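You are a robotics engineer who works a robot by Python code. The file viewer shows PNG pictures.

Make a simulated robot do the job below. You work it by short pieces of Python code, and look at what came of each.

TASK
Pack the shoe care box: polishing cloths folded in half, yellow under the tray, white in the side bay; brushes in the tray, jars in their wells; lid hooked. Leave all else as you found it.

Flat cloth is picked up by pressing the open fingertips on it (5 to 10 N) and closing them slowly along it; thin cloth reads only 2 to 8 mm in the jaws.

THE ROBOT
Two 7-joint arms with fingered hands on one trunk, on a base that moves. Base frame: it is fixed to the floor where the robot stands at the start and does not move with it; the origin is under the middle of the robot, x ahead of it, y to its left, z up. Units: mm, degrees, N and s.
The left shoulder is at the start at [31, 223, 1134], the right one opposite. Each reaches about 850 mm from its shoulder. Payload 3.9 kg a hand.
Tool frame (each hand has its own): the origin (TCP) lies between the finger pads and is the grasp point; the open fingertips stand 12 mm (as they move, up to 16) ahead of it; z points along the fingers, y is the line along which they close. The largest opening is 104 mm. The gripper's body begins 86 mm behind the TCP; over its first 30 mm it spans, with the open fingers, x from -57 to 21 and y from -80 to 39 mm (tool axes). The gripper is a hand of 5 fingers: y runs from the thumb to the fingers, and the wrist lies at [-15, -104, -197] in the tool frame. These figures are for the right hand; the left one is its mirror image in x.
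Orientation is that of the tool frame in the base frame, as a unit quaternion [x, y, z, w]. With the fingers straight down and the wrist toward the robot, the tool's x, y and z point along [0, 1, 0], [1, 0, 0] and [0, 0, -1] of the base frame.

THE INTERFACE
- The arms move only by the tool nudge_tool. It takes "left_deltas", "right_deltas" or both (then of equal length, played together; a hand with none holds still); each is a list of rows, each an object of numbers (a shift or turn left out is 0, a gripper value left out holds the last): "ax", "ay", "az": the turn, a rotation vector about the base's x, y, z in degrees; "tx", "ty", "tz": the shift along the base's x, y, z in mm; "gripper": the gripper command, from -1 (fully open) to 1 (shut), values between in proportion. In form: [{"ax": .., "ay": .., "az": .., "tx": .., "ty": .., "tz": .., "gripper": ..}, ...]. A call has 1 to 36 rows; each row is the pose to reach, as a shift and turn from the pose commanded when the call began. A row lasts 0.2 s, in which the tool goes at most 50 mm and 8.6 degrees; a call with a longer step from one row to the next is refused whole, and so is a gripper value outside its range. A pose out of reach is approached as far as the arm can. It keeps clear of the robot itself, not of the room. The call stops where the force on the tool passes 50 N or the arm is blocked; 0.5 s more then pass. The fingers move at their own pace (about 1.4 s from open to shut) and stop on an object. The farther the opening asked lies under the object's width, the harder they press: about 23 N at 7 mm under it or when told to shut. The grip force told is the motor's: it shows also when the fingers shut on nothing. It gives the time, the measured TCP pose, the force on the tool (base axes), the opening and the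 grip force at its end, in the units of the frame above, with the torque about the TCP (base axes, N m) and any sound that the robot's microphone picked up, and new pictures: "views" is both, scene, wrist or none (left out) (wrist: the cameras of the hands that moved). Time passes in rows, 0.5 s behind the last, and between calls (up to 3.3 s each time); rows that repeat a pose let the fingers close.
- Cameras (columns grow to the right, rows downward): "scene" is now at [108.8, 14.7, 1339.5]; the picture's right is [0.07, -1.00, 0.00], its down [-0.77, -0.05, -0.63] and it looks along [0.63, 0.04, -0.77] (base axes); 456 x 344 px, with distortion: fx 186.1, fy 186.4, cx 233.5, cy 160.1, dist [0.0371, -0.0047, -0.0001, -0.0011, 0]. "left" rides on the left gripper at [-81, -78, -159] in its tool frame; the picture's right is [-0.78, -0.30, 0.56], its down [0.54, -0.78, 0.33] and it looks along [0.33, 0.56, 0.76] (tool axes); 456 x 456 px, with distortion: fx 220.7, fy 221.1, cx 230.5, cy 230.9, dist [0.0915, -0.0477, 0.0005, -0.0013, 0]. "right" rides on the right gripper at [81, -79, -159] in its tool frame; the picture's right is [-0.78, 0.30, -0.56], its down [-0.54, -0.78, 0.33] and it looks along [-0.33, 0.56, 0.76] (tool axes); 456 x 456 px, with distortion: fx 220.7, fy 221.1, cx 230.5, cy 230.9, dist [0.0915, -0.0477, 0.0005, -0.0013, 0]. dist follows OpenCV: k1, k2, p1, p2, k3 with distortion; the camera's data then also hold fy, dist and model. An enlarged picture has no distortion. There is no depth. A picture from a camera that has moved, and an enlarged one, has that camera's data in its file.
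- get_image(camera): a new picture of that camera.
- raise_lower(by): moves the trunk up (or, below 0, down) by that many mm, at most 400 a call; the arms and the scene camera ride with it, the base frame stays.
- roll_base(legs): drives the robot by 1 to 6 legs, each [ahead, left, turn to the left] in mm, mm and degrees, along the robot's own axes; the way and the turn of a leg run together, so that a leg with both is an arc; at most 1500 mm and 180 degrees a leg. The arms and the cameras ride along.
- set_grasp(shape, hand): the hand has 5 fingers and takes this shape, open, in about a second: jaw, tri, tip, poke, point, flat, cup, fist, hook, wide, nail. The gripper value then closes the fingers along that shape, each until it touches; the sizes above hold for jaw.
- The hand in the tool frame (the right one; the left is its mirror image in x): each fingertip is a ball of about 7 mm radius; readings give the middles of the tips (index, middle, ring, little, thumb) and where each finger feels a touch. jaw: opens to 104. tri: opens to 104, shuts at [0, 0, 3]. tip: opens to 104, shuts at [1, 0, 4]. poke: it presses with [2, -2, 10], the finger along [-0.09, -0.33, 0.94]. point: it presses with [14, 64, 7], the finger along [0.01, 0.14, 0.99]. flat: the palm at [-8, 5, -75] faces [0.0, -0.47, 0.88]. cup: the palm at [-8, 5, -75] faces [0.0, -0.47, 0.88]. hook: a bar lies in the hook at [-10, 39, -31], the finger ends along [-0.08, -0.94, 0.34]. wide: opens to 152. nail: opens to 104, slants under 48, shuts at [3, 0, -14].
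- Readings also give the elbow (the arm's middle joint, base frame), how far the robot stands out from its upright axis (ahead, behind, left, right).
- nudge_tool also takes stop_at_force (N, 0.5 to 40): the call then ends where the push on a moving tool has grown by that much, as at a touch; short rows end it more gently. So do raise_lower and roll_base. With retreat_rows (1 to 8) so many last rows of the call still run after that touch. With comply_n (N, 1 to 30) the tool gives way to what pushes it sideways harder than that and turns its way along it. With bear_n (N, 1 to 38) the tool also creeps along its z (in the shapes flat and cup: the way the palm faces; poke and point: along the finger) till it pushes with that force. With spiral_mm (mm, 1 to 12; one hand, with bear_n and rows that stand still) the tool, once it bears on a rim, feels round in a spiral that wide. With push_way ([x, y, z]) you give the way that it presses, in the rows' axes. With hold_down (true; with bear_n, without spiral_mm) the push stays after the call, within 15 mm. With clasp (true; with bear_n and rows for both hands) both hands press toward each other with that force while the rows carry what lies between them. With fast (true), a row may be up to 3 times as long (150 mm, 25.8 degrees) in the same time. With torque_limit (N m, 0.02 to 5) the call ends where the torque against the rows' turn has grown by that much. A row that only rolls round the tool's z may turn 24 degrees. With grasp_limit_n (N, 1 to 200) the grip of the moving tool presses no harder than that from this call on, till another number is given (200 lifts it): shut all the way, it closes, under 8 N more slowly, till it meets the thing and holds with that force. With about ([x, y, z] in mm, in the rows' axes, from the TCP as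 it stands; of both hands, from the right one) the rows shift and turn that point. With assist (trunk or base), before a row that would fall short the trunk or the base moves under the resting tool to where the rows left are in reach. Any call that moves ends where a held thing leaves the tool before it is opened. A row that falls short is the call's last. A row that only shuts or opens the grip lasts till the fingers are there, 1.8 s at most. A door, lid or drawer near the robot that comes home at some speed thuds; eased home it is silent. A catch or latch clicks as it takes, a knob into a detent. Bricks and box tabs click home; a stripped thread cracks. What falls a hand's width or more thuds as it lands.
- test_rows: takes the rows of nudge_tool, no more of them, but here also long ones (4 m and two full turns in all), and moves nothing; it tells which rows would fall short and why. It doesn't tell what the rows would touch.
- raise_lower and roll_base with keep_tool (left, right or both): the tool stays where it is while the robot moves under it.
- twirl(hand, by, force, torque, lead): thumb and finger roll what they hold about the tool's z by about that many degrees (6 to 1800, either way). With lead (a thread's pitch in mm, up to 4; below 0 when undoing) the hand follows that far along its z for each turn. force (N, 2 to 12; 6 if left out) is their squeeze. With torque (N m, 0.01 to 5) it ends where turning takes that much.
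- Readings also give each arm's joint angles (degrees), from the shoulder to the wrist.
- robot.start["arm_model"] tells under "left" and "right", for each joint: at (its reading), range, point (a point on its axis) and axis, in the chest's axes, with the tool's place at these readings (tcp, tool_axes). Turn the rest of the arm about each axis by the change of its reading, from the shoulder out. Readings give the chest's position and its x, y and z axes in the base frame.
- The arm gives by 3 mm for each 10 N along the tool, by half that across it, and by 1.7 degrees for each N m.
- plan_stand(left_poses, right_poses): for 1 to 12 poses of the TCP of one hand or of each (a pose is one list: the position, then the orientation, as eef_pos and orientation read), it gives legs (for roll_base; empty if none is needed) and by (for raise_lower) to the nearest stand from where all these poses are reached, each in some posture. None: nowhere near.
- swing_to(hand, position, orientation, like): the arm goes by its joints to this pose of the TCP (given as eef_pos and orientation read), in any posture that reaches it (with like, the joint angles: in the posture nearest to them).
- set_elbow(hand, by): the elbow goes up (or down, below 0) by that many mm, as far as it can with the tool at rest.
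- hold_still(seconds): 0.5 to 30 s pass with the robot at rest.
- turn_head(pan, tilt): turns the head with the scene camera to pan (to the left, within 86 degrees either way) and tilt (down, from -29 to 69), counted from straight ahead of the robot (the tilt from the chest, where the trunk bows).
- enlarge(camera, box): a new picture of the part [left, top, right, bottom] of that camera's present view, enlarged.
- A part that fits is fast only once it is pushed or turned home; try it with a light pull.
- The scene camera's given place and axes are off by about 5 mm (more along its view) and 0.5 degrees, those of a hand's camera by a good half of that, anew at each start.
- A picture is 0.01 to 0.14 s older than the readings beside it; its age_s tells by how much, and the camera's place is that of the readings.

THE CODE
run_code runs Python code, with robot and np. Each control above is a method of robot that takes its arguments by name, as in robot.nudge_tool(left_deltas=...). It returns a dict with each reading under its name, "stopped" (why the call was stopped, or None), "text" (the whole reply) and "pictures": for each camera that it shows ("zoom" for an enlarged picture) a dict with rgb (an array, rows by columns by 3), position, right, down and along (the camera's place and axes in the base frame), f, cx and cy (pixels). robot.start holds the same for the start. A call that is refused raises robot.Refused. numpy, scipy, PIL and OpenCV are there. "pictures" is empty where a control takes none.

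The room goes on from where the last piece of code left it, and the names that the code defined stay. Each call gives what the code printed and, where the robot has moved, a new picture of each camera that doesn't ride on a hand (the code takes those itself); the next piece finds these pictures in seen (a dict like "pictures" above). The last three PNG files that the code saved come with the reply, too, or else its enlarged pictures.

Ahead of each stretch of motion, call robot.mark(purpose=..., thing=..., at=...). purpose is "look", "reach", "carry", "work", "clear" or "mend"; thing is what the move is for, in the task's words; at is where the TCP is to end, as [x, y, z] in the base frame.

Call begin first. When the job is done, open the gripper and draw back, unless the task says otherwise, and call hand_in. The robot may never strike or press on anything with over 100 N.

Request:
begin()

```text
The code runs in /workdir/runs/start0.
time: 0.0
left_eef_pos: [414.2, 296.0, 1045.4]
left_orientation: [0.707, 0.707, 0.001, 0.0]
left_contact_force: [0.9, -0.7, -0.9]
left_ft_torque: [0.01, -0.01, -0.03]
left_grip_width: 103.7
left_grasp_force: 0.0
left_shape: jaw
left_fingertips: [[-5.3, 57.9, 2.7], [11.6, 59.0, 4.4], [28.0, 60.7, -0.3], [43.0, 57.4, -19.2], [-0.1, -58.9, 1.7]]
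left_joint angles: [67.0, 65.3, -33.2, 128.8, 69.3, -100.1, 49.1]
left_elbow: [165.5, 514.4, 1084.2]
right_eef_pos: [434.9, -35.4, 1038.0]
right_orientation: [0.708, 0.706, -0.001, -0.001]
right_contact_force: [0.6, 0.1, 0.0]
right_ft_torque: [0.03, -0.02, 0.0]
right_grip_width: 103.6
right_grasp_force: 0.0
right_shape: jaw
right_fingertips: [[5.8, 57.5, 3.5], [-10.3, 59.2, 3.8], [-27.7, 59.0, -0.4], [-43.0, 57.6, -18.6], [0.0, -60.0, 1.1]]
right_joint angles: [98.9, 27.0, -75.5, 119.0, -115.8, 102.0, -94.3]
right_elbow: [326.2, -353.5, 1163.3]
trunk travel left (down, up): [-251.0, 140.0]
robot x, y, heading: [-3.6, -0.8, 0.2]
stands out: [511.0, 393.0, 602.0, 414.0]
chest position: [-8.7, 7.5, 1138.7]
chest axes: [[0.9974, -0.0005, -0.0726], [0.0, 1.0, -0.0068], [0.0726, 0.0068, 0.9973]]
head pan, tilt: [3.9, 46.6]
at 0 s; pictures: scene
```

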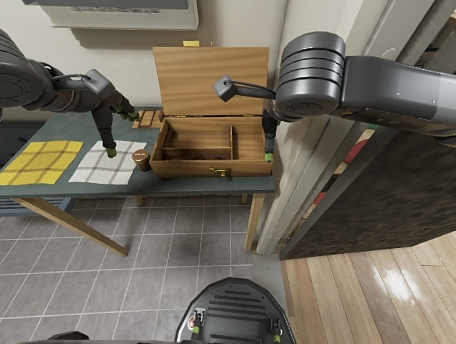

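```python
import numpy as np, json
from PIL import Image
print(robot.start.keys())
print(robot.start['arm_model'])
s=robot.start['pictures']['scene']
print({k:v for k,v in s.items() if k!='rgb'})
def save(p,name,scale=1):
    im=Image.fromarray(np.asarray(p['rgb']).astype(np.uint8))
    if scale!=1: im=im.resize((int(im.width*scale),int(im.height*scale)),Image.LANCZOS)
    im.save(name)
L=robot.get_image(camera='left'); R=robot.get_image(camera='right')
print(L.keys()); print(L['text'])
Lp=L['pictures']['left']; Rp=R['pictures']['right']
save(Lp,'l0.png',2); save(Rp,'r0.png',2)
z=robot.enlarge(camera='scene',box=[0,20,300,220])
save(z['pictures']['zoom'],'z0.png')
print({k:v for k,v in z['pictures']['zoom'].items() if k!='rgb'}, z['pictures']['zoom']['rgb'].shape)
```

```text
dict_keys(['stopped', 'text', 'time', 'left_eef_pos', 'left_orientation', 'left_contact_force', 'left_ft_torque', 'left_grip_width', 'left_grasp_force', 'left_shape', 'left_fingertips', 'left_joint angles', 'left_elbow', 'right_eef_pos', 'right_orientation', 'right_contact_force', 'right_ft_torque', 'right_grip_width', 'right_grasp_force', 'right_shape', 'right_fingertips', 'right_joint angles', 'right_elbow', 'trunk travel left (down, up)', 'robot x, y, heading', 'stands out', 'chest position', 'chest axes', 'head pan, tilt', 'pictures', 'arm_model'])
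{'left': {'at': [67.02, 65.27, -33.25, 128.79, 69.27, -100.07, 49.09], 'range': [[-66.0, 170.0], [-23.0, 147.0], [-147.0, 147.0], [2.0, 144.0], [-164.0, 164.0], [-115.0, 115.0], [-172.0, 172.0]], 'point': [[39.3, 145.8, -0.7], [39.2, 215.3, -0.2], [77.0, 304.7, -15.6], [181.0, 508.6, -40.1], [232.7, 447.2, 17.5], [308.8, 292.7, 129.8], [345.1, 293.3, 88.4]], 'axis': [[0.0005, -1.0, -0.0068], [0.3897, -0.0061, 0.9209], [-0.3848, -0.9096, 0.1569], [0.486, -0.3442, -0.8033], [-0.3705, 0.7514, -0.546], [-0.5682, -0.6484, -0.5067], [-0.6586, -0.0107, 0.7524]], 'slides': [False, False, False, False, False, False, False], 'tcp': [427.4, 280.3, -59.5], 'tool_axes': [[-0.0007, 0.9999, 0.0137], [0.9973, -0.0003, 0.0732], [0.0731, 0.0137, -0.9972]]}, 'right': {'at': [98.87, 27.03, -75.46, 119.02, -115.83, 101.95, -94.26], 'range': [[-66.0, 170.0], [-23.0, 147.0], [-147.0, 147.0], [2.0, 144.0], [-164.0, 164.0], [-115.0, 115.0], [-172.0, 172.0]], 'point': [[39.4, -161.3, -2.7], [39.4, -230.8, -3.2], [126.0, -275.5, 10.0], [335.7, -362.6, 47.4], [347.1, -268.1, 73.8], [330.3, -68.0, 118.2], [366.5, -67.5, 76.8]], 'axis': [[0.0005, -1.0, -0.0068], [0.1548, 0.0068, -0.9879], [0.8803, -0.4549, 0.1348], [-0.2625, -0.2302, 0.9371], [-0.0814, 0.973, 0.2162], [-0.7511, 0.0827, -0.655], [0.6578, 0.0095, -0.7531]], 'slides': [False, False, False, False, False, False, False], 'tcp': [448.7, -50.6, -70.7], 'tool_axes': [[0.0001, 0.9999, 0.0127], [0.9974, -0.001, 0.0721], [0.0721, 0.0127, -0.9973]]}}
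{'position': array([ 108.8,   14.7, 1339.5]), 'right': array([ 0.0674, -0.9977,  0.0019]), 'down': array([-0.7726, -0.0534, -0.6326]), 'along': array([ 0.6313,  0.0412, -0.7744]), 'f': 186.1, 'cx': 233.5, 'cy': 160.1, 'fy': 186.4, 'dist': array([ 0.0371, -0.0047, -0.0001, -0.0011,  0.    ]), 'model': 'radial', 'age_s': 0.047}
dict_keys(['stopped', 'text', 'taken', 'pictures'])
taken
{'position': array([ 108.8,   14.7, 1339.5]), 'right': array([ 0.0674, -0.9977,  0.0019]), 'down': array([-0.7726, -0.0534, -0.6326]), 'along': array([ 0.6313,  0.0412, -0.7744]), 'f': 293.7, 'cx': 351.5, 'cy': 234.4, 'age_s': 0.047} (347, 456, 3)
at 0 s; pictures: l0.png, r0.png, z0.png
```

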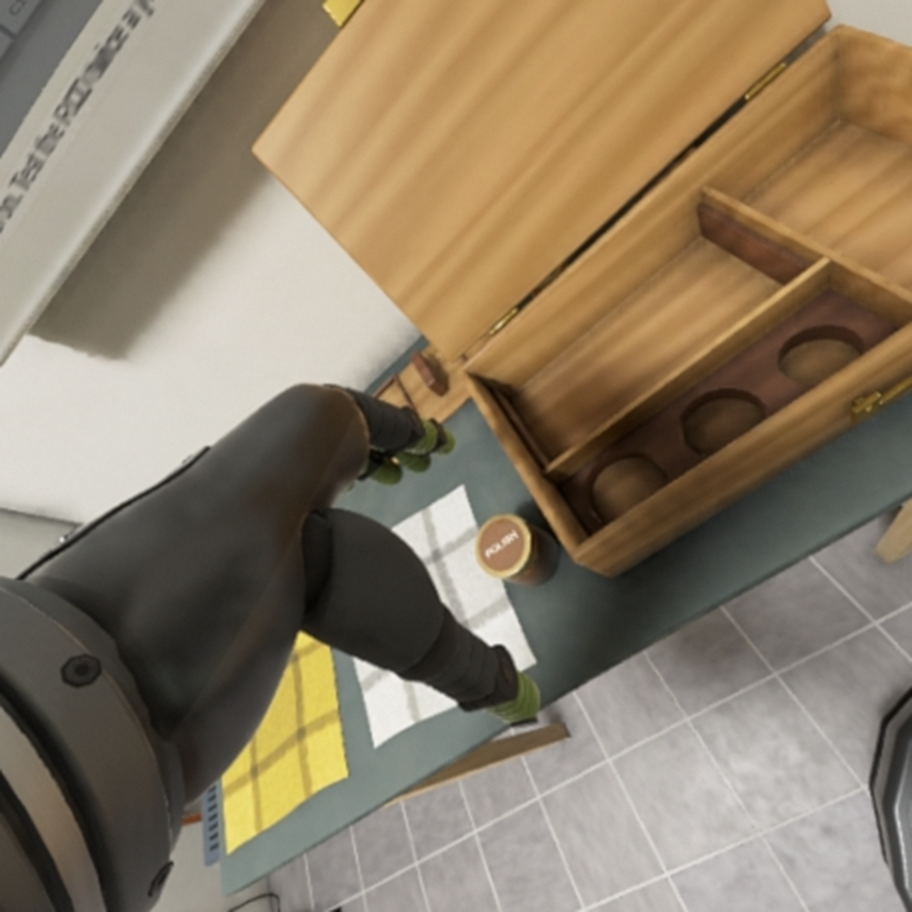

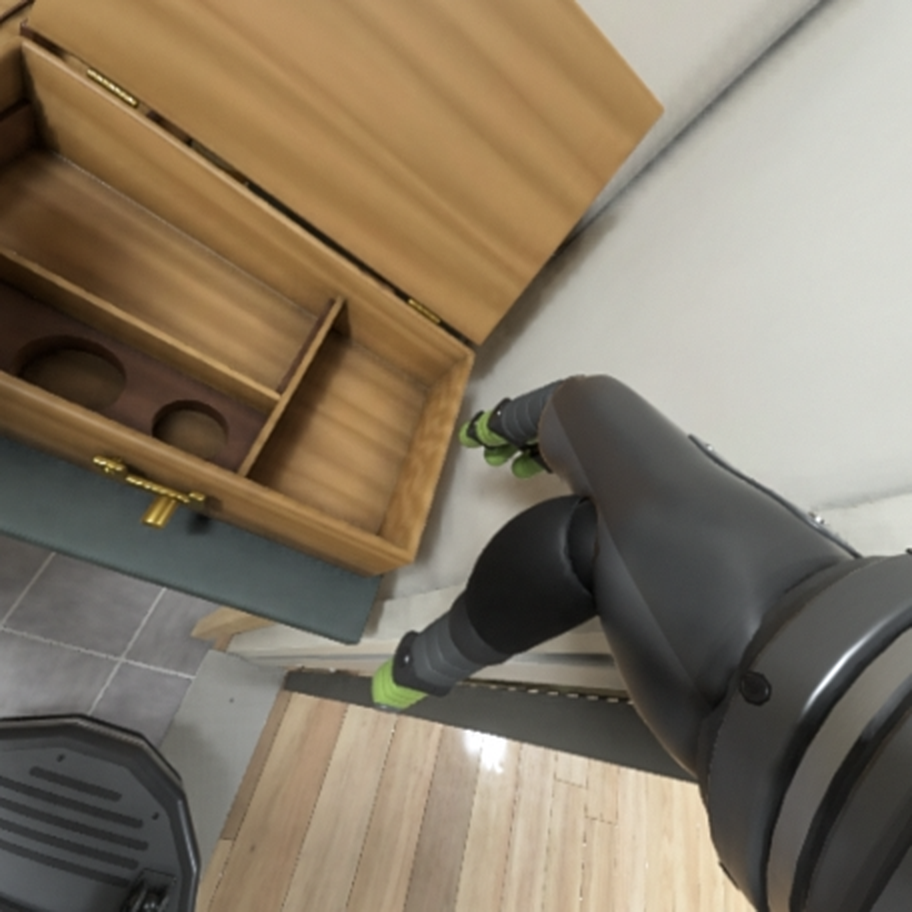

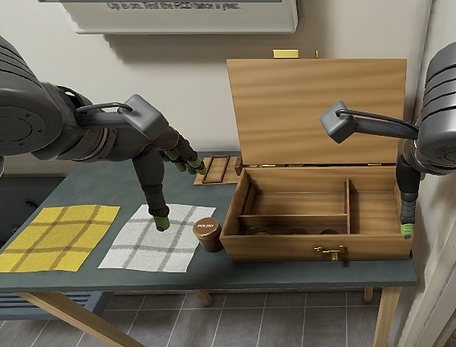

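```python
def zoom(cam,box,name,scale=2):
    z=robot.enlarge(camera=cam,box=box)['pictures']['zoom']
    save(z,name,scale); return z
z1=zoom('scene',[100,90,180,170],'z1.png')
z2=zoom('scene',[140,100,290,190],'z2.png')
z3=zoom('left',[170,150,290,300],'z3.png')
```

```text
at 0 s; pictures: z1.png, z2.png, z3.png
```

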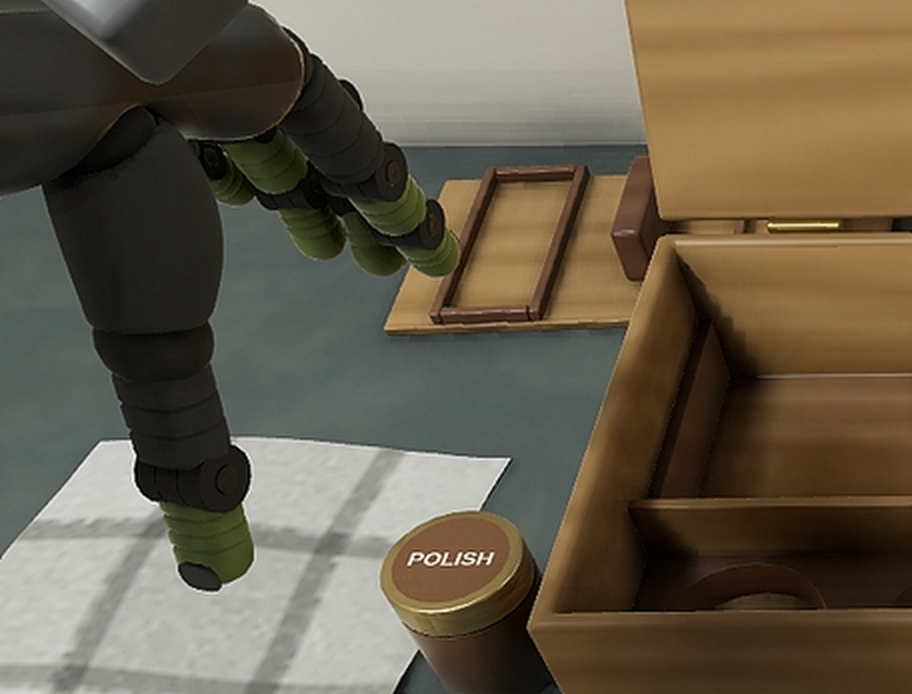

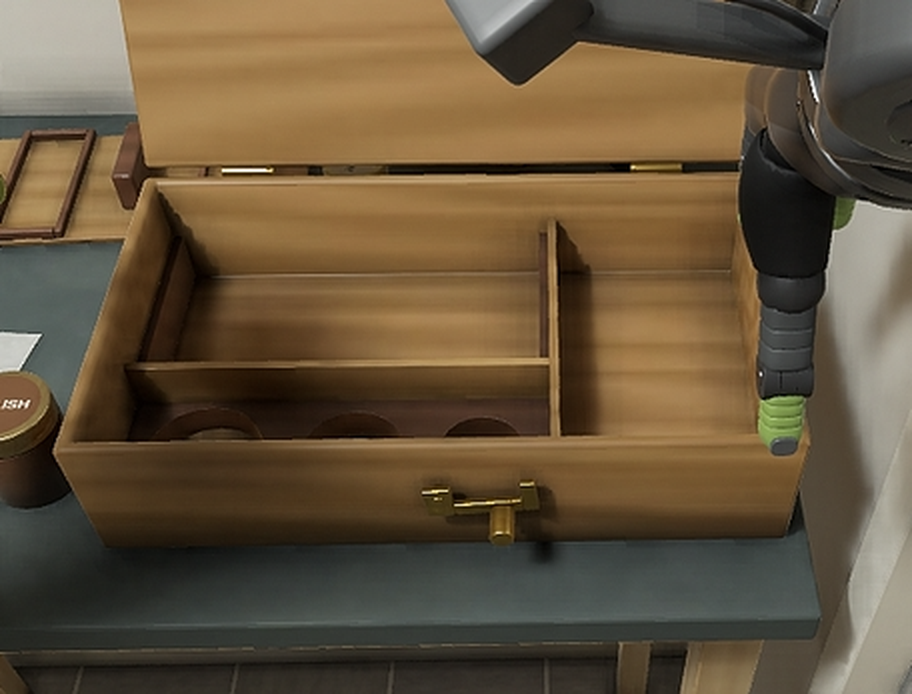

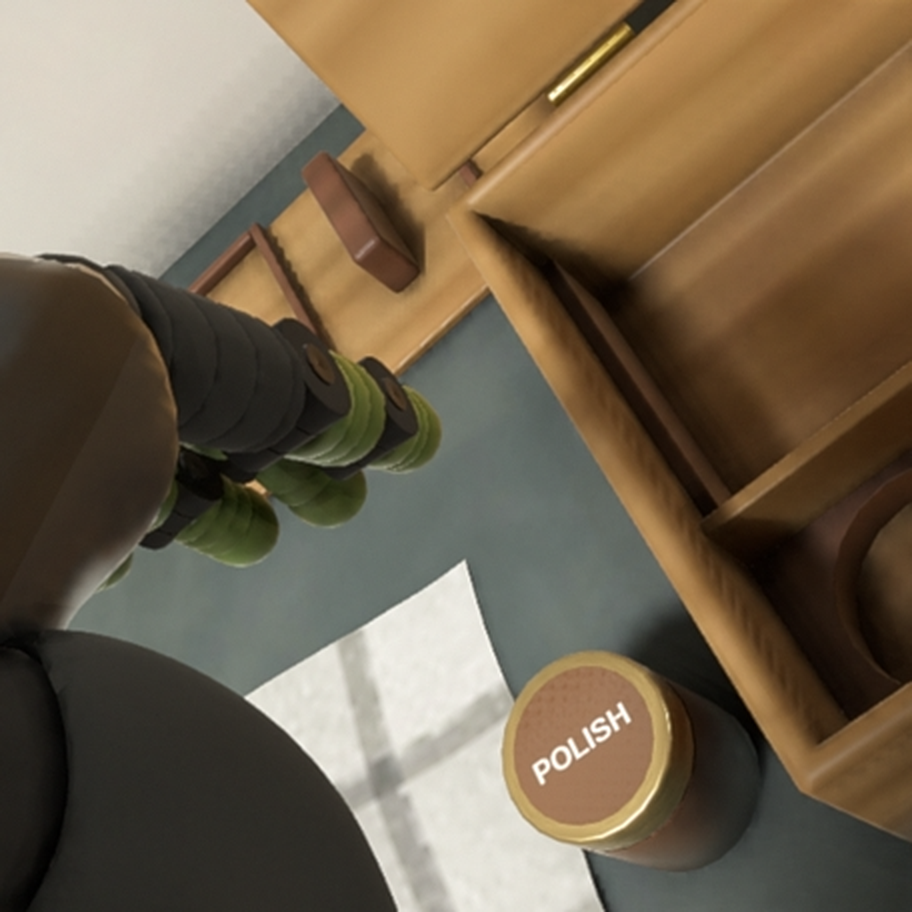

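```python
import cv2
def ray(p,u,v):
    fx=p['f']; fy=p.get('fy',fx)
    if 'dist' in p and p['dist'] is not None:
        K=np.array([[fx,0,p['cx']],[0,fy,p['cy']],[0,0,1.]])
        xy=cv2.undistortPointsIter(np.array([[[u,v]]],float),K,np.array(p['dist'],float),None,None,(3,100,1e-9))[0,0]
    else: xy=[(u-p['cx'])/fx,(v-p['cy'])/fy]
    d=np.array(p['along'])+xy[0]*np.array(p['right'])+xy[1]*np.array(p['down'])
    return np.array(p['position'],float), d/np.linalg.norm(d)
def ray2(p,u,v,s=2):  # pixel in saved scaled picture
    return ray(p,(u+0.5)/s-0.5,(v+0.5)/s-0.5)
def onz(r,z):
    o,d=r; return o+d*(z-o[2])/d[2]
def onplane(r,p0,n):
    o,d=r; return o+d*np.dot(np.array(p0)-o,n)/np.dot(d,n)
def tri(*rs):
    A=np.zeros((3,3)); b=np.zeros(3)
    for o,d in rs:
        M=np.eye(3)-np.outer(d,d); A+=M; b+=M@o
    x=np.linalg.solve(A,b)
    e=[np.linalg.norm(np.cross(x-o,d)) for o,d in rs]
    return np.round(x,1),np.round(e,1)
def proj(p,X,s=1):
    X=np.array(X,float)-np.array(p['position'])
    x=X@np.array(p['right'])/(X@np.array(p['along'])); y=X@np.array(p['down'])/(X@np.array(p['along']))
    if 'dist' in p and p['dist'] is not None:
        k1,k2,p1,p2,k3=p['dist']; r2=x*x+y*y; g=1+k1*r2+k2*r2*r2+k3*r2**3
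        x,y=x*g+2*p1*x*y+p2*(r2+2*x*x), y*g+p1*(r2+2*y*y)+2*p2*x*y
    u=p['f']*x+p['cx']; v=p.get('fy',p['f'])*y+p['cy']
    return np.array([(u+0.5)*s-0.5,(v+0.5)*s-0.5])
print({k:v for k,v in Lp.items() if k!='rgb'})
print({k:v for k,v in Rp.items() if k!='rgb'})
# box top corners
print('front-left top outer',tri(ray2(z1,529,628),ray2(z3,803,790)))
print('rear-left top inner',tri(ray2(z1,675,245),ray2(z3,466,208)))
print('front-left top inner',tri(ray2(z1,555,612),ray2(z3,848,720)))
print('cloth corner',tri(ray2(z1,510,459),ray2(z3,465,561)))
print('jar top',tri(ray2(z1,452,559),ray2(z3,582,743)))
print('hinge l',tri(ray2(z1,769,226),ray2(z3,551,99)))
print('hinge r',tri(ray2(z1,839,226),ray2(z3,630,31)))
print('FL bottom',tri(ray2(z2,106,546),ray2(Lp,612,576)))
print('FR top outer',tri(ray2(z2,810,440),ray2(Rp,413,561)))
print('divider rear top',tri(ray2(z2,552,222),ray2(Rp,337,298),ray2(Lp,705,189)))
print('divider T',tri(ray2(z2,549,364),ray2(Rp,278,398),ray2(Lp,827,262)))
print('table FR corner',tri(ray2(z2,820,619),ray2(Rp,362,641)))
print('lid TL',tri(ray(s,153,47),ray2(Lp,253,151)))
print('lid TR',tri(ray(s,269,47),ray2(Rp,663,110)))
```

```text
{'position': array([ 336. ,  215.4, 1204.8]), 'right': array([-0.2963, -0.776 , -0.5569]), 'down': array([-0.7764,  0.5352, -0.3327]), 'along': array([ 0.5563,  0.3337, -0.761 ]), 'f': 220.7, 'cx': 230.5, 'cy': 230.9, 'fy': 221.1, 'dist': array([ 0.0915, -0.0477,  0.0005, -0.0013,  0.    ]), 'model': 'radial', 'age_s': 0.044}
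{'position': array([ 356.4,   45.9, 1196.3]), 'right': array([ 0.2954, -0.7763,  0.5569]), 'down': array([-0.7786, -0.5334, -0.3306]), 'along': array([ 0.5536, -0.3359, -0.762 ]), 'f': 220.7, 'cx': 230.5, 'cy': 230.9, 'fy': 221.1, 'dist': array([ 0.0915, -0.0477,  0.0005, -0.0013,  0.    ]), 'model': 'radial', 'age_s': 0.043}
front-left top outer (array([434.8, 290.4, 903.8]), array([4.6, 4.6]))
rear-left top inner (array([684.1, 320.3, 869.6]), array([1.4, 1.4]))
front-left top inner (array([438.3, 275.4, 912.5]), array([0.4, 0.4]))
cloth corner (array([602.5, 394. , 807.1]), array([5.3, 5.3]))
jar top (array([482.2, 345.6, 881. ]), array([5.3, 5.3]))
hinge l (array([684., 273., 884.]), array([0.3, 0.3]))
hinge r (array([679.9, 239.2, 889.3]), array([0.1, 0.1]))
FL bottom (array([434.2, 289.1, 824.4]), array([3.9, 3.9]))
FR top outer (array([474. , -80.1, 898.1]), array([3., 3.]))
divider rear top (array([654.8,  67.4, 883.1]), array([7.6, 7.7, 2.7]))
divider T (array([536.6,  58.5, 881.6]), array([6. , 6.8, 1. ]))
table FR corner (array([424.8, -97.8, 811.5]), array([1.4, 1.4]))
lid TL (array([ 766.9,  325.8, 1098.5]), array([7.2, 7.2]))
lid TR (array([ 779.3,  -49. , 1104.7]), array([7.3, 7.3]))
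at 0 s; pictures: none, as the robot has not moved
```

```python
z4=zoom('scene',[150,95,225,135],'z4.png')
z5=zoom('scene',[0,90,140,200],'z5.png')
z6=zoom('right',[0,0,130,130],'z6.png')
```

```text
at 0 s; pictures: z4.png, z5.png, z6.png
```

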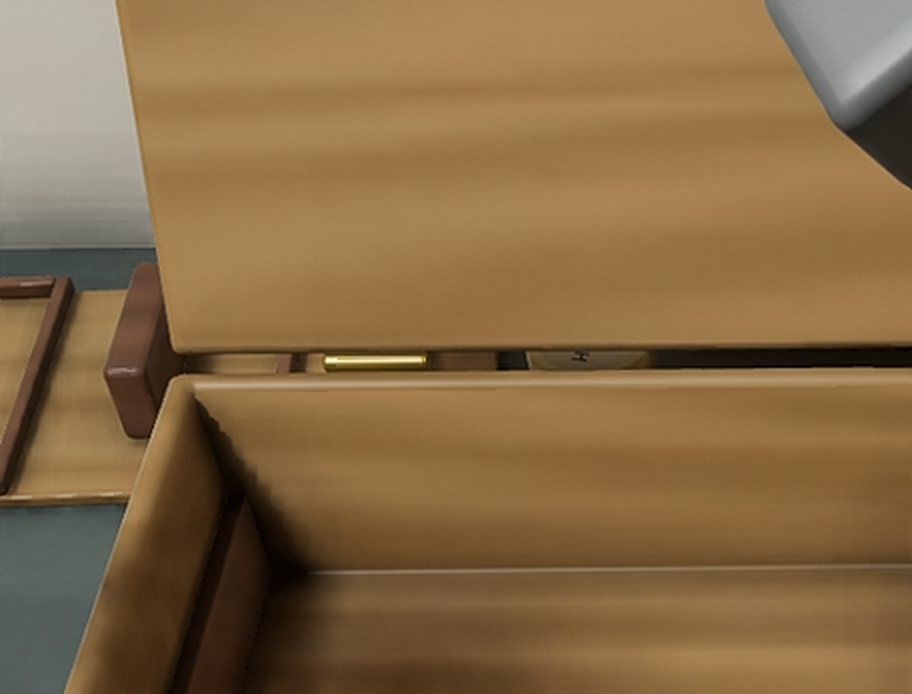

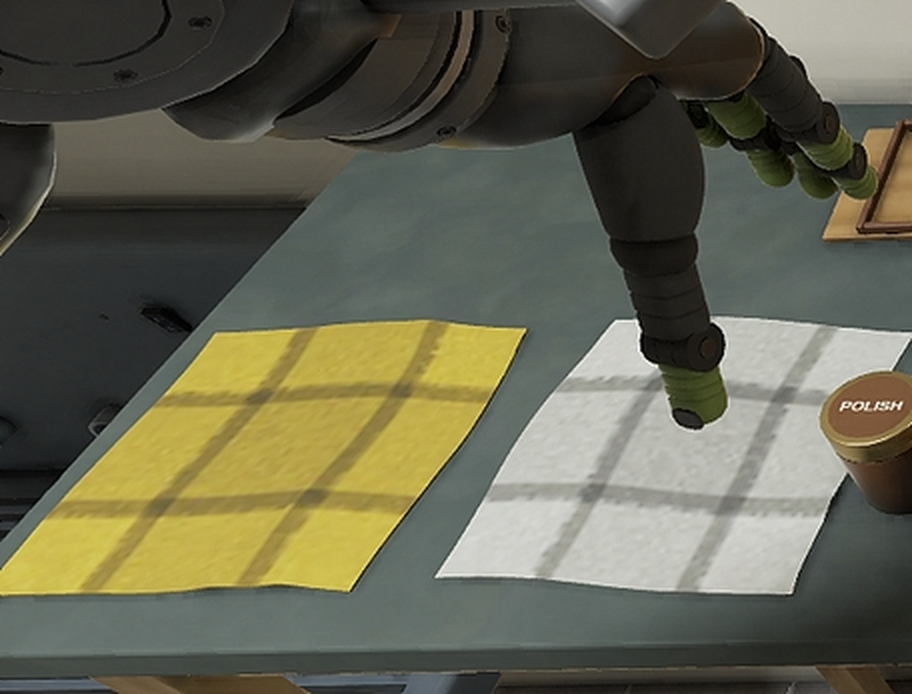

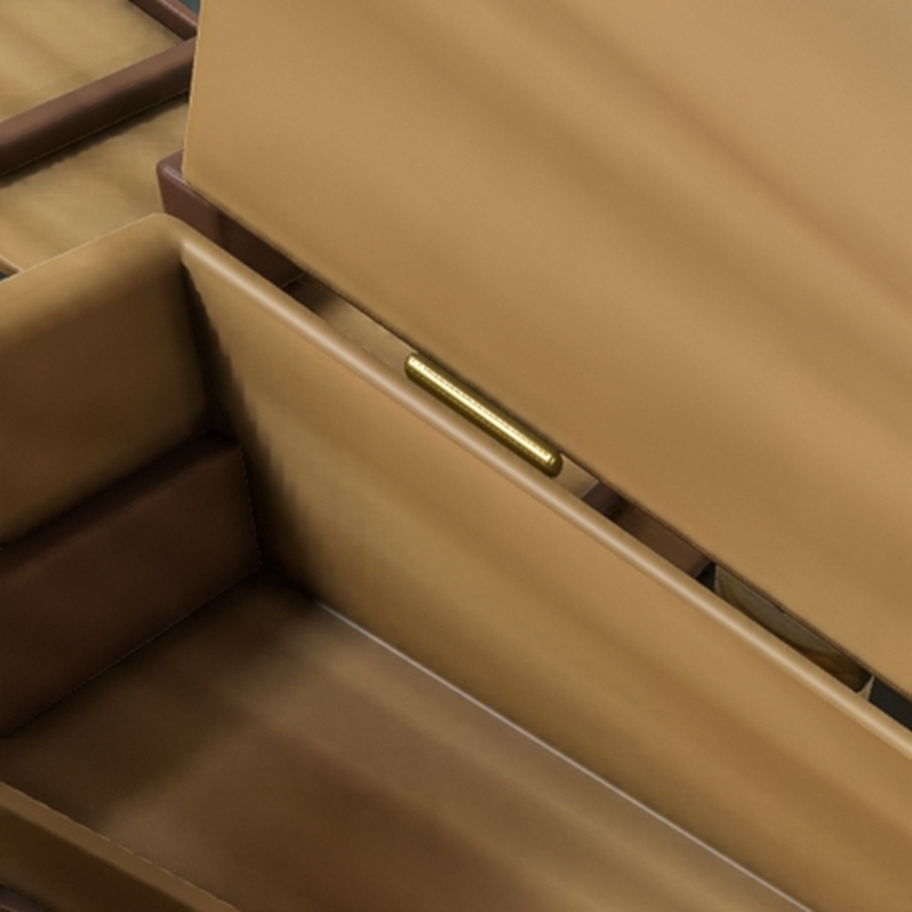

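```python
np.set_printoptions(precision=1,suppress=True)
for zt in (800,810,820):
    print('z',zt)
    print(' yellow',[onz(ray2(z5,*q),zt) for q in [(215,333),(527,328),(351,591),(0,594)]])
    print(' white',[onz(ray2(z5,*q),zt) for q in [(615,320),(912,333),(793,593),(436,577)]])
    print(' table far',onz(ray2(z1,500,146),zt),' left edge',onz(ray2(z5,357,154),zt),onz(ray2(z5,0,545),zt),'front',onz(ray2(z5,450,652),zt),onz(ray2(z2,820,619),zt))
    print(' tray',[onz(ray2(z1,*q),zt+5) for q in [(445,181),(385,329),(626,321),(620,176)]])
    print(' box bottom',onz(ray2(z2,106,546),zt),onz(ray2(z2,788,535),zt), 'L',onz(ray2(Lp,612,576),zt),'R',onz(ray2(Rp,378,575),zt))
print('lid jar',tri(ray2(z4,590,358),ray2(z6,790,630)))
print('tray handle top near',tri(ray2(z1,625,232),ray2(z3,366,250)))
print('tray handle top far',tri(ray2(z1,643,158),ray2(z3,315,162)))
```

```text
z 800
 yellow [array([582.6, 835.1, 800. ]), array([600.5, 641.7, 800. ]), array([406.1, 624.7, 800. ]), array([391.6, 808.1, 800. ])]
 white [array([611.2, 589.9, 800. ]), array([613. , 397.1, 800. ]), array([420.9, 390.8, 800. ]), array([417.6, 585.2, 800. ])]
 table far [850.2 488.  800. ]  left edge [762.6 864.6 800. ] [421.1 834.4 800. ] front [374.6 550.4 800. ] [ 432.4 -101.6  800. ]
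 tray [array([810.3, 501.7, 805. ]), array([691.5, 485.2, 805. ]), array([705.5, 368.9, 805. ]), array([821.2, 409.2, 805. ])]
 box bottom [452.3 299.  800. ] [486.5 -87.3 800. ] L [437.8 297.  800. ] R [482.3 -89.8 800. ]
z 810
 yellow [array([573.8, 819.9, 810. ]), array([591.4, 630.1, 810. ]), array([400.6, 613.4, 810. ]), array([386.3, 793.4, 810. ])]
 white [array([601.9, 579.2, 810. ]), array([603.7, 390.1, 810. ]), array([415.1, 383.9, 810. ]), array([411.8, 574.6, 810. ])]
 table far [836.4 479.3 810. ]  left edge [750.5 848.8 810. ] [415.3 819.2 810. ] front [369.7 540.5 810. ] [426.4 -99.4 810. ]
 tray [array([797.1, 492.6, 815. ]), array([680.6, 476.4, 815. ]), array([694.4, 362.3, 815. ]), array([807.9, 401.8, 815. ])]
 box bottom [446.  293.7 810. ] [479.5 -85.4 810. ] L [435.3 295.  810. ] R [479.1 -86.4 810. ]
z 820
 yellow [array([565.1, 804.7, 820. ]), array([582.2, 618.5, 820. ]), array([395., 602., 820.]), array([381.1, 778.7, 820. ])]
 white [array([592.6, 568.6, 820. ]), array([594.3, 383. , 820. ]), array([409.3, 376.9, 820. ]), array([406.1, 564. , 820. ])]
 table far [822.7 470.5 820. ]  left edge [738.4 833.  820. ] [409.5 804.  820. ] front [364.8 530.5 820. ] [420.4 -97.3 820. ]
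 tray [array([784. , 483.5, 825. ]), array([669.7, 467.6, 825. ]), array([683.2, 355.7, 825. ]), array([794.6, 394.4, 825. ])]
 box bottom [439.6 288.5 820. ] [472.5 -83.5 820. ] L [432.8 293.  820. ] R [475.9 -82.9 820. ]
lid jar (array([641.3, 176.3, 927.6]), array([4., 4.]))
tray handle top near (array([766.4, 389.1, 808.4]), array([2.5, 2.5]))
tray handle top far (array([826.3, 395.9, 813.1]), array([0.4, 0.4]))
at 0 s; pictures: none, as the robot has not moved
```

```python
za=zoom('scene',[220,0,456,344],'za.png')
zb=zoom('scene',[0,0,230,100],'zb.png')
zc=zoom('scene',[0,170,260,344],'zc.png')
```

```text
at 0 s; pictures: za.png, zb.png, zc.png
```

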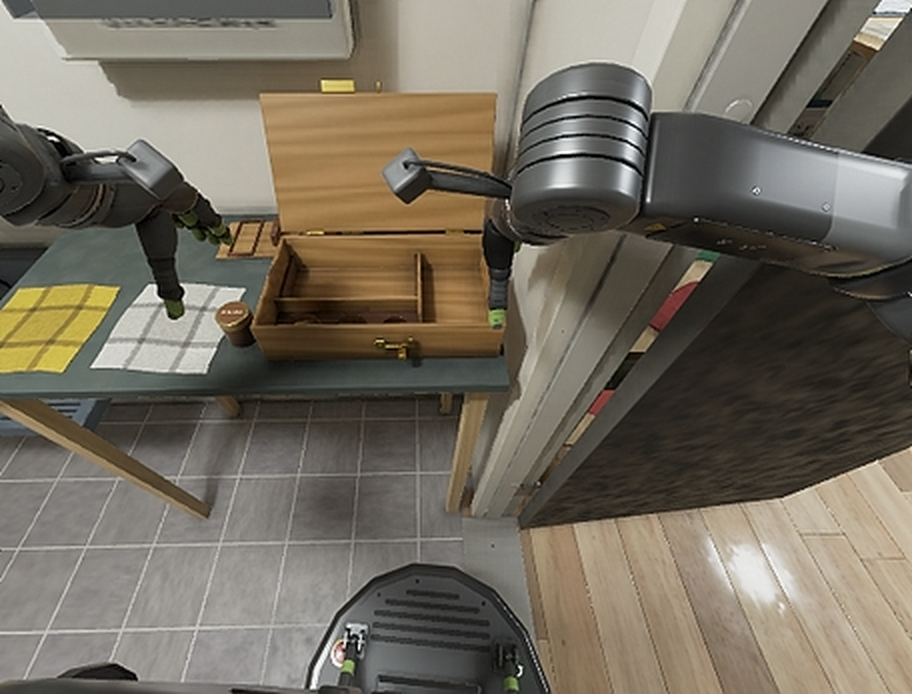

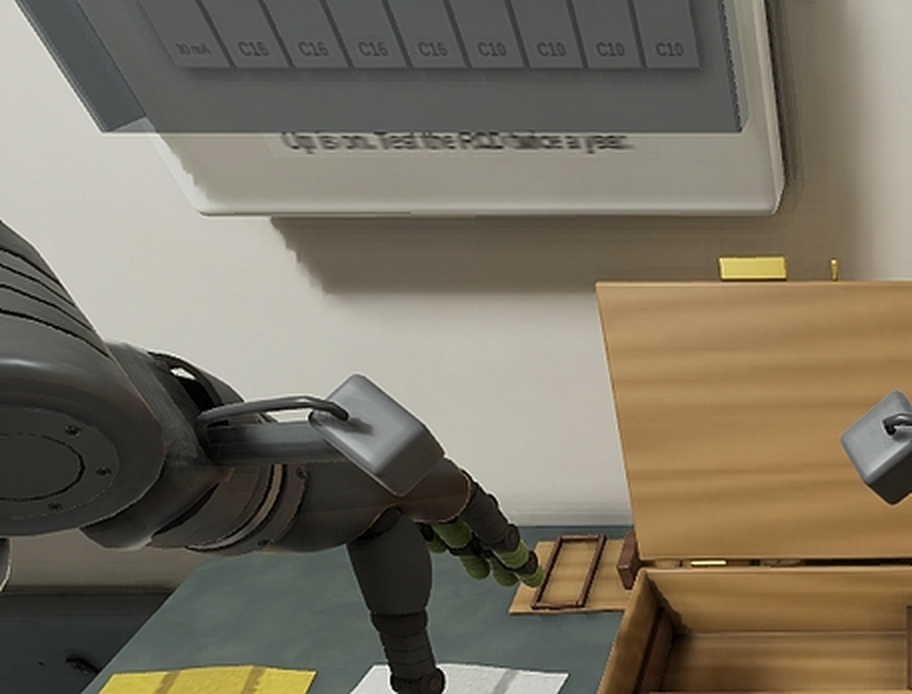

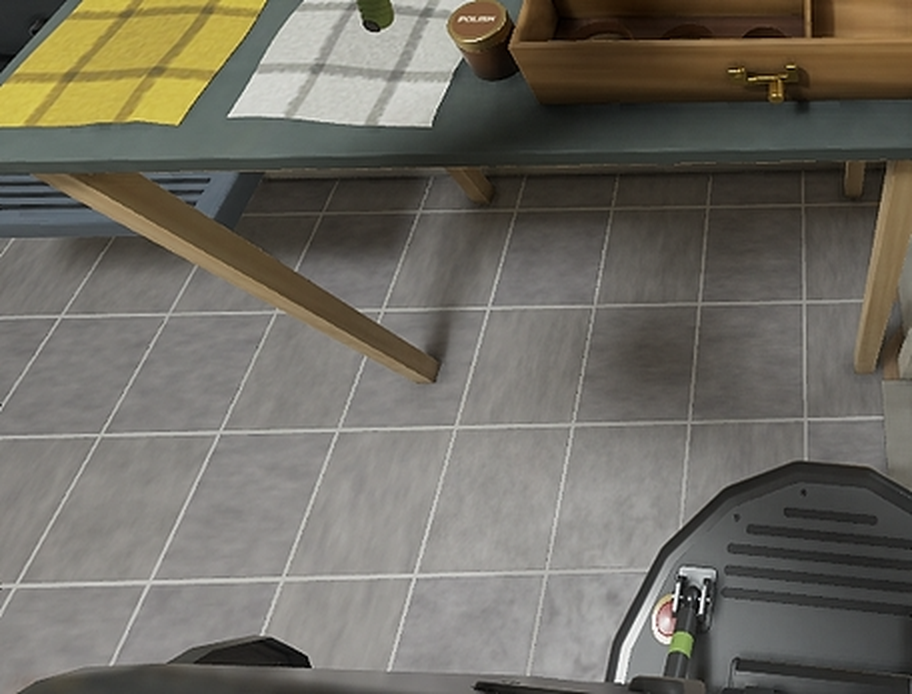

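```python
print('door frame floor',onz(ray2(za,520,527),0),onz(ray2(za,476,516),0),'table leg',onz(ray2(za,455,512),0),onz(ray2(za,205,517),0),'base front',onz(ray2(za,420,565),250))
robot.mark(purpose='look',thing='floor and table to the left',at=[414,296,1045])
r=robot.turn_head(pan=60,tilt=45)
h1=r['pictures']['scene']; save(h1,'h1.png',2)
```

```text
door frame floor [ 402.  -269.4    0. ] [ 424.4 -132.2    0. ] table leg [431.7 -65.3   0. ] [363.  727.2   0. ] base front [247.3  31.9 250. ]
at 2 s; pictures: scene, h1.png
```

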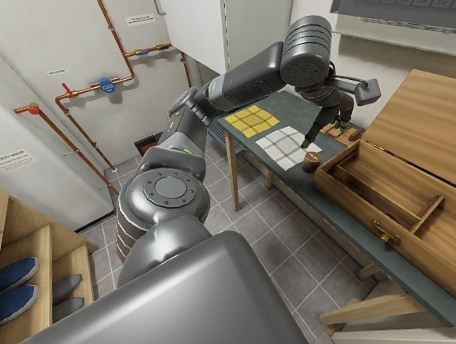

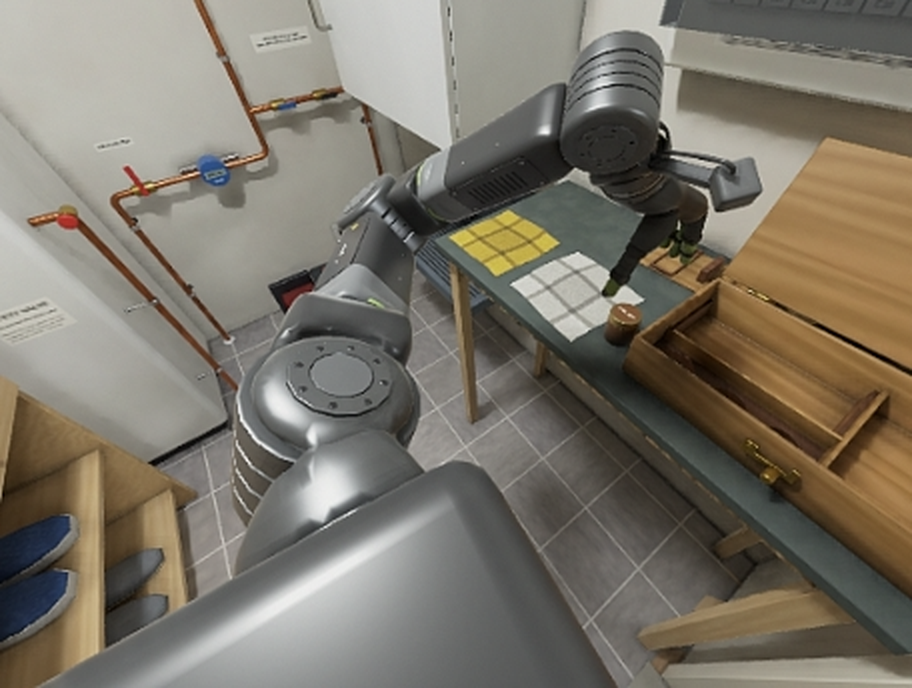

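```python
print({k:v for k,v in h1.items() if k!='rgb'})
for n,q in dict(rackcorner=(197,497),rack2=(178,505),rack3=(188,600),tank=(228,422),tank2=(152,466),wall=(230,338),leg=(472,420),leg2=(540,374),legR=(645,640)).items():
    print(n,onz(ray2(h1,*q),0))
print('rack top',[onz(ray2(h1,20,388),z) for z in (600,700,800,900)])
print('rack shelf',[onz(ray2(h1,102,452),z) for z in (300,400,500,600)])
print('cabinet corner',[onz(ray2(h1,450,148),z) for z in (900,1000,1050,1100,1150)])
print('cabinet corner2',[onz(ray2(h1,342,88),z) for z in (900,1000,1050,1100,1150)])
print('table corners',onz(ray2(h1,567,180),810),onz(ray2(h1,432,240),810))
print('unit', tri(ray2(h1,668,62),ray2(zb,203,213)),tri(ray2(h1,661,25),ray2(zb,104,132)))
print(r['text'])
zd=zoom('scene',[210,70,380,200],'zd.png')
ze=zoom('scene',[0,150,150,344],'ze.png')
```

```text
{'position': array([  68.7,   81.9, 1344.4]), 'right': array([ 0.9, -0.5, -0.1]), 'down': array([-0.4, -0.6, -0.7]), 'along': array([ 0.3,  0.6, -0.7]), 'f': 186.1, 'cx': 233.5, 'cy': 160.1, 'fy': 186.4, 'dist': array([ 0., -0., -0., -0.,  0.]), 'model': 'radial', 'age_s': 0.035}
rackcorner [-595.   990.5    0. ]
rack2 [-653.2  996.7    0. ]
rack3 [-632.5  679.6    0. ]
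tank [-470.1 1246.8    0. ]
tank2 [-733.5 1205.5    0. ]
wall [-410.  1734.7    0. ]
leg [370.4 726.8   0. ]
leg2 [727.1 757.5   0. ]
legR [441.4 -57.1   0. ]
rack top [array([-655.5, 1106.5,  600. ]), array([-558.2,  968.8,  700. ]), array([-460.9,  831.2,  800. ]), array([-363.6,  693.6,  900. ])]
rack shelf [array([-683.8, 1086. ,  300. ]), array([-611.8,  989.9,  400. ]), array([-539.7,  893.7,  500. ]), array([-467.7,  797.6,  600. ])]
cabinet corner [array([ 541.7, 1049.4,  900. ]), array([ 435.3,  831.7, 1000. ]), array([ 382. ,  722.8, 1050. ]), array([ 328.8,  614. , 1100. ]), array([ 275.6,  505.1, 1150. ])]
cabinet corner2 [array([ 460. , 1791.8,  900. ]), array([ 372., 1407., 1000.]), array([ 327.9, 1214.6, 1050. ]), array([ 283.9, 1022.2, 1100. ]), array([ 239.9,  829.9, 1150. ])]
table corners [803.9 842.7 810. ] [350.4 806.2 810. ]
unit (array([ 650.5,  512.3, 1171.2]), array([0.1, 0.1])) (array([ 640. ,  533.1, 1213.8]), array([0.7, 0.7]))
time: 1.6
left_eef_pos: [413.9, 295.5, 1045.7]
left_orientation: [0.707, 0.707, 0.0, 0.0]
left_contact_force: [-0.6, -0.1, 1.4]
left_ft_torque: [0.0, -0.05, 0.02]
left_grip_width: 103.7
left_grasp_force: 0.1
left_shape: jaw
left_fingertips: [[-5.3, 57.9, 2.7], [11.6, 59.0, 4.4], [28.0, 60.7, -0.3], [43.0, 57.4, -19.2], [-0.1, -58.9, 1.7]]
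left_joint angles: [67.1, 65.2, -33.2, 128.8, 69.3, -100.2, 49.2]
left_elbow: [170.2, 517.2, 1081.7]
right_eef_pos: [434.6, -35.2, 1037.8]
right_orientation: [0.708, 0.706, -0.001, -0.001]
right_contact_force: [-0.4, -0.6, -0.2]
right_ft_torque: [0.02, -0.02, -0.02]
right_grip_width: 103.6
right_grasp_force: 0.1
right_shape: jaw
right_fingertips: [[5.8, 57.5, 3.5], [-10.3, 59.2, 3.8], [-27.7, 59.0, -0.4], [-43.0, 57.6, -18.6], [0.0, -60.0, 1.1]]
right_joint angles: [98.9, 27.0, -75.5, 119.0, -115.8, 102.0, -94.2]
right_elbow: [328.2, -354.2, 1164.1]
trunk travel left (down, up): [-251.0, 140.0]
robot x, y, heading: [-3.6, -0.8, 0.2]
stands out: [511.0, 393.0, 602.0, 413.0]
chest position: [-8.8, 7.5, 1138.7]
chest axes: [[0.9974, -0.0005, -0.0726], [0.0, 1.0, -0.0069], [0.0726, 0.0068, 0.9973]]
head pan, tilt: [60.0, 44.9]
at 2 s; pictures: zd.png, ze.png
```

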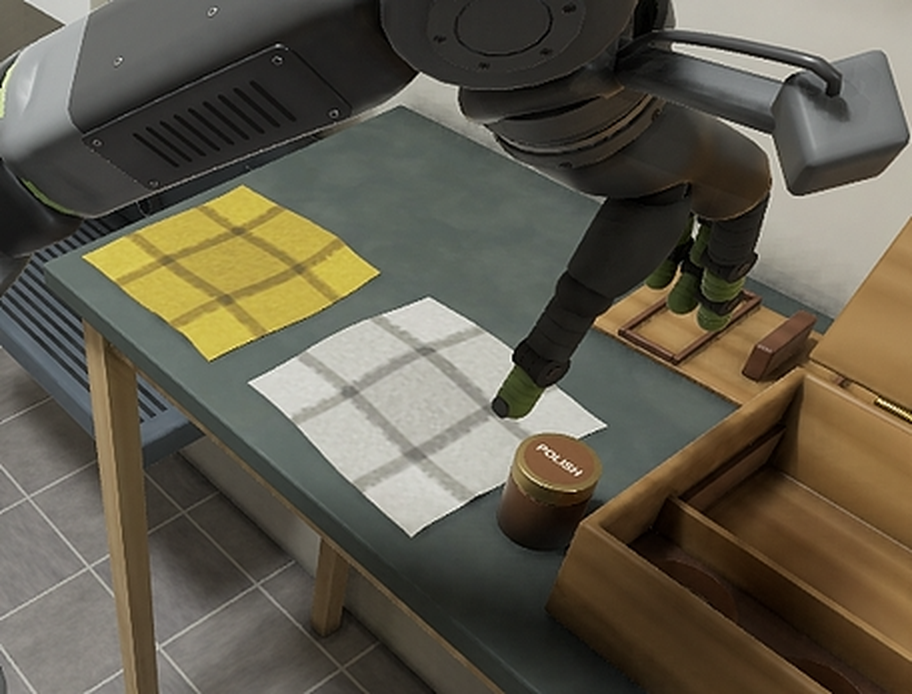

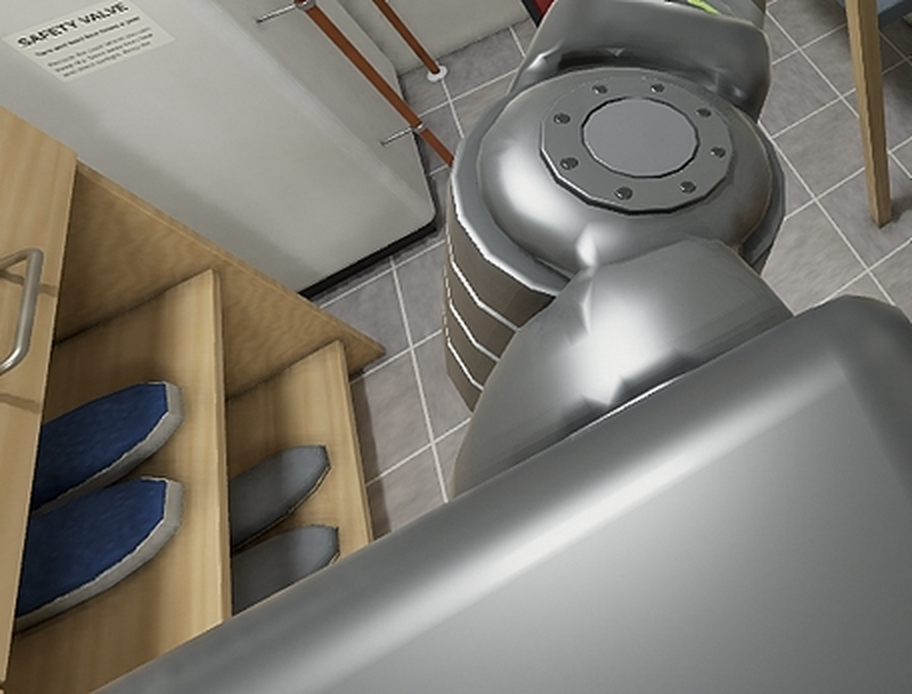

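```python
g1=zoom('right',[70,50,170,150],'g1.png')
g2=zoom('right',[150,90,290,230],'g2.png')
g3=zoom('left',[270,0,430,160],'g3.png')
```

```text
at 2 s; pictures: g1.png, g2.png, g3.png
```

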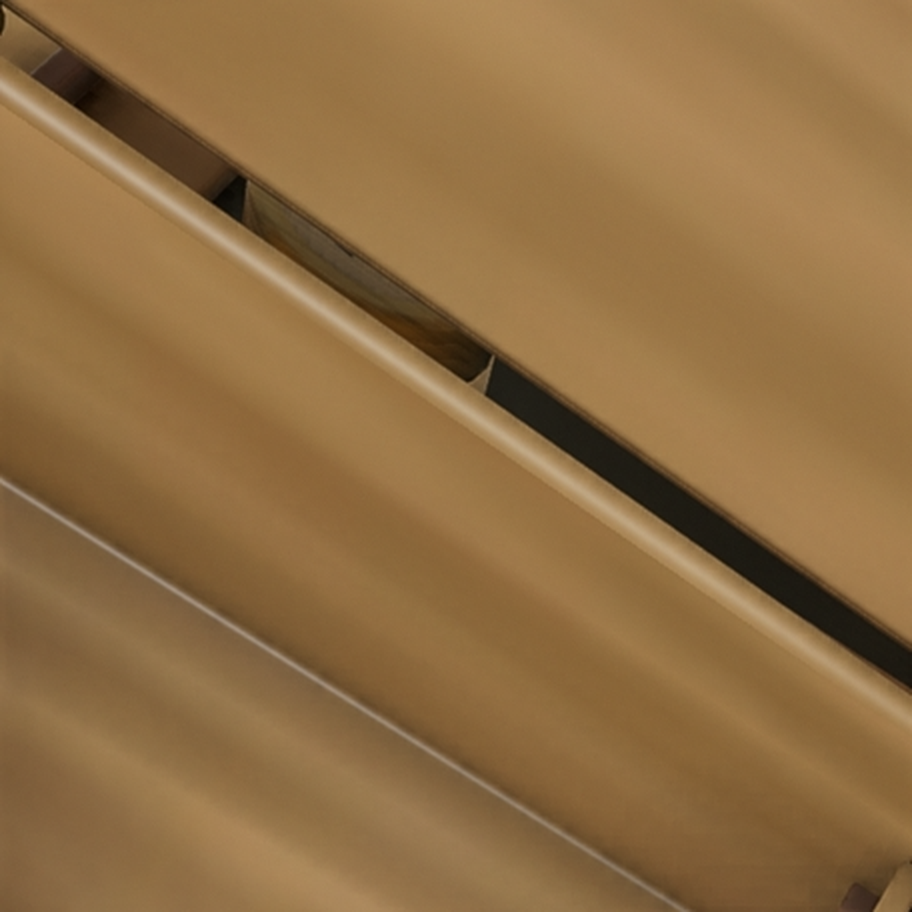

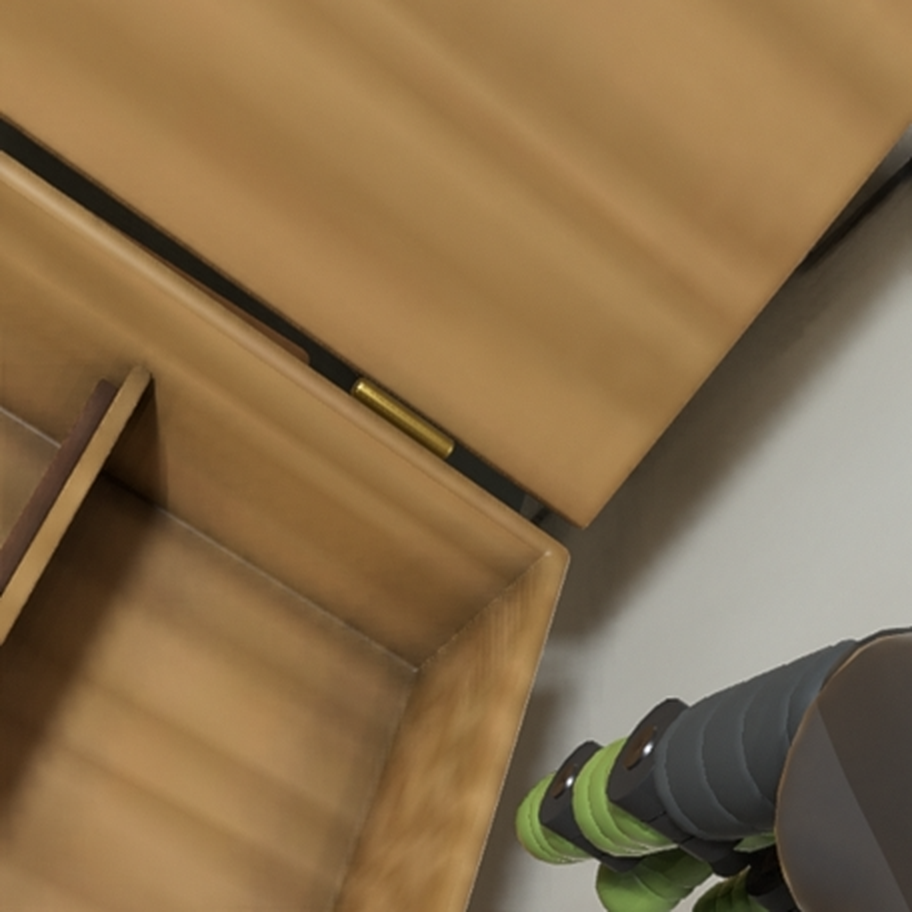

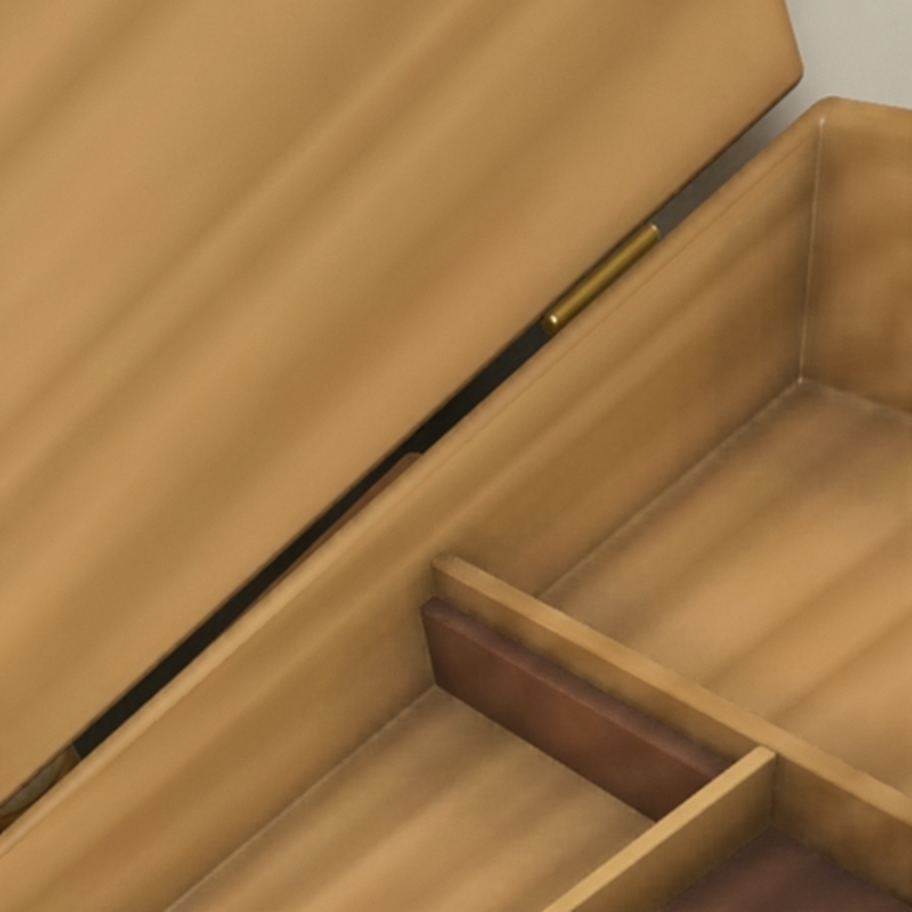

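```python
np.set_printoptions(precision=2,suppress=True)
P={
'hr1':[(g2,358,386),(g3,549,324),(z2,631,168)],
'hr2':[(g2,450,452),(g3,655,231),(z2,681,167)],
'rr_in_top':[(g2,550,553),(g3,822,121)],
'rr_in_bot':[(g2,416,669),(g3,801,380),(z2,731,270)],
'lid_br':[(g2,585,528),(g3,803,72)],
'div_rear':[(g2,141,368),(g3,440,559),(z2,552,222)],
'hl1':[(z3,551,99),(z6,410,360),(z4,325,361)],
'hl2':[(z3,630,31),(z6,557,467),(z4,427,361)],
'rl_in_top':[(z3,466,208),(z6,184,245),(z4,195,385)],
'lid_bl':[(z3,432,190),(z6,186,183),(z4,174,350)],
}
for k,v in P.items():
    print(k,tri(*[ray2(*o) for o in v[:2]]), tri(*[ray2(*o) for o in v]))
g4=zoom('left',[260,150,456,300],'g4.png')
g5=zoom('right',[0,150,150,300],'g5.png')
g6=zoom('right',[110,180,260,330],'g6.png')
```

```text
hr1 (array([666.1,  24.6, 922.4]), array([0.1, 0.1])) (array([678.8,  17.9, 909.1]), array([5.9, 2.1, 5.6]))
hr2 (array([668. ,  -5.3, 922.8]), array([0.3, 0.3])) (array([681. , -12.9, 909.6]), array([5.6, 2.1, 5. ]))
rr_in_top (array([663.4, -44. , 920.6]), array([0.6, 0.6])) (array([663.4, -44. , 920.6]), array([0.6, 0.6]))
rr_in_bot (array([661.3, -42.2, 849.5]), array([0.5, 0.5])) (array([675.7, -52.1, 831.8]), array([5.7, 2.1, 4.3]))
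lid_br (array([677.4, -49.4, 924.4]), array([0.1, 0.1])) (array([677.4, -49.4, 924.4]), array([0.1, 0.1]))
div_rear (array([648.2,  71.6, 895.5]), array([0.7, 0.7])) (array([660.8,  66.2, 880. ]), array([7.1, 1.7, 6.9]))
hl1 (array([643.3, 266.3, 922. ]), array([0.6, 0.6])) (array([647.1, 264. , 916.9]), array([3.1, 5.4, 8.3]))
hl2 (array([647.5, 237. , 919.9]), array([0.7, 0.7])) (array([652.6, 234.9, 913.8]), array([2.5, 5.6, 7.9]))
rl_in_top (array([634.9, 306.1, 916.2]), array([0.5, 0.5])) (array([636.2, 302.2, 913.7]), array([4.4, 5. , 9.2]))
lid_bl (array([644.4, 311.9, 921.7]), array([0.4, 0.4])) (array([645.6, 308.6, 919.2]), array([3.9, 4.4, 8.2]))
at 2 s; pictures: g4.png, g5.png, g6.png
```

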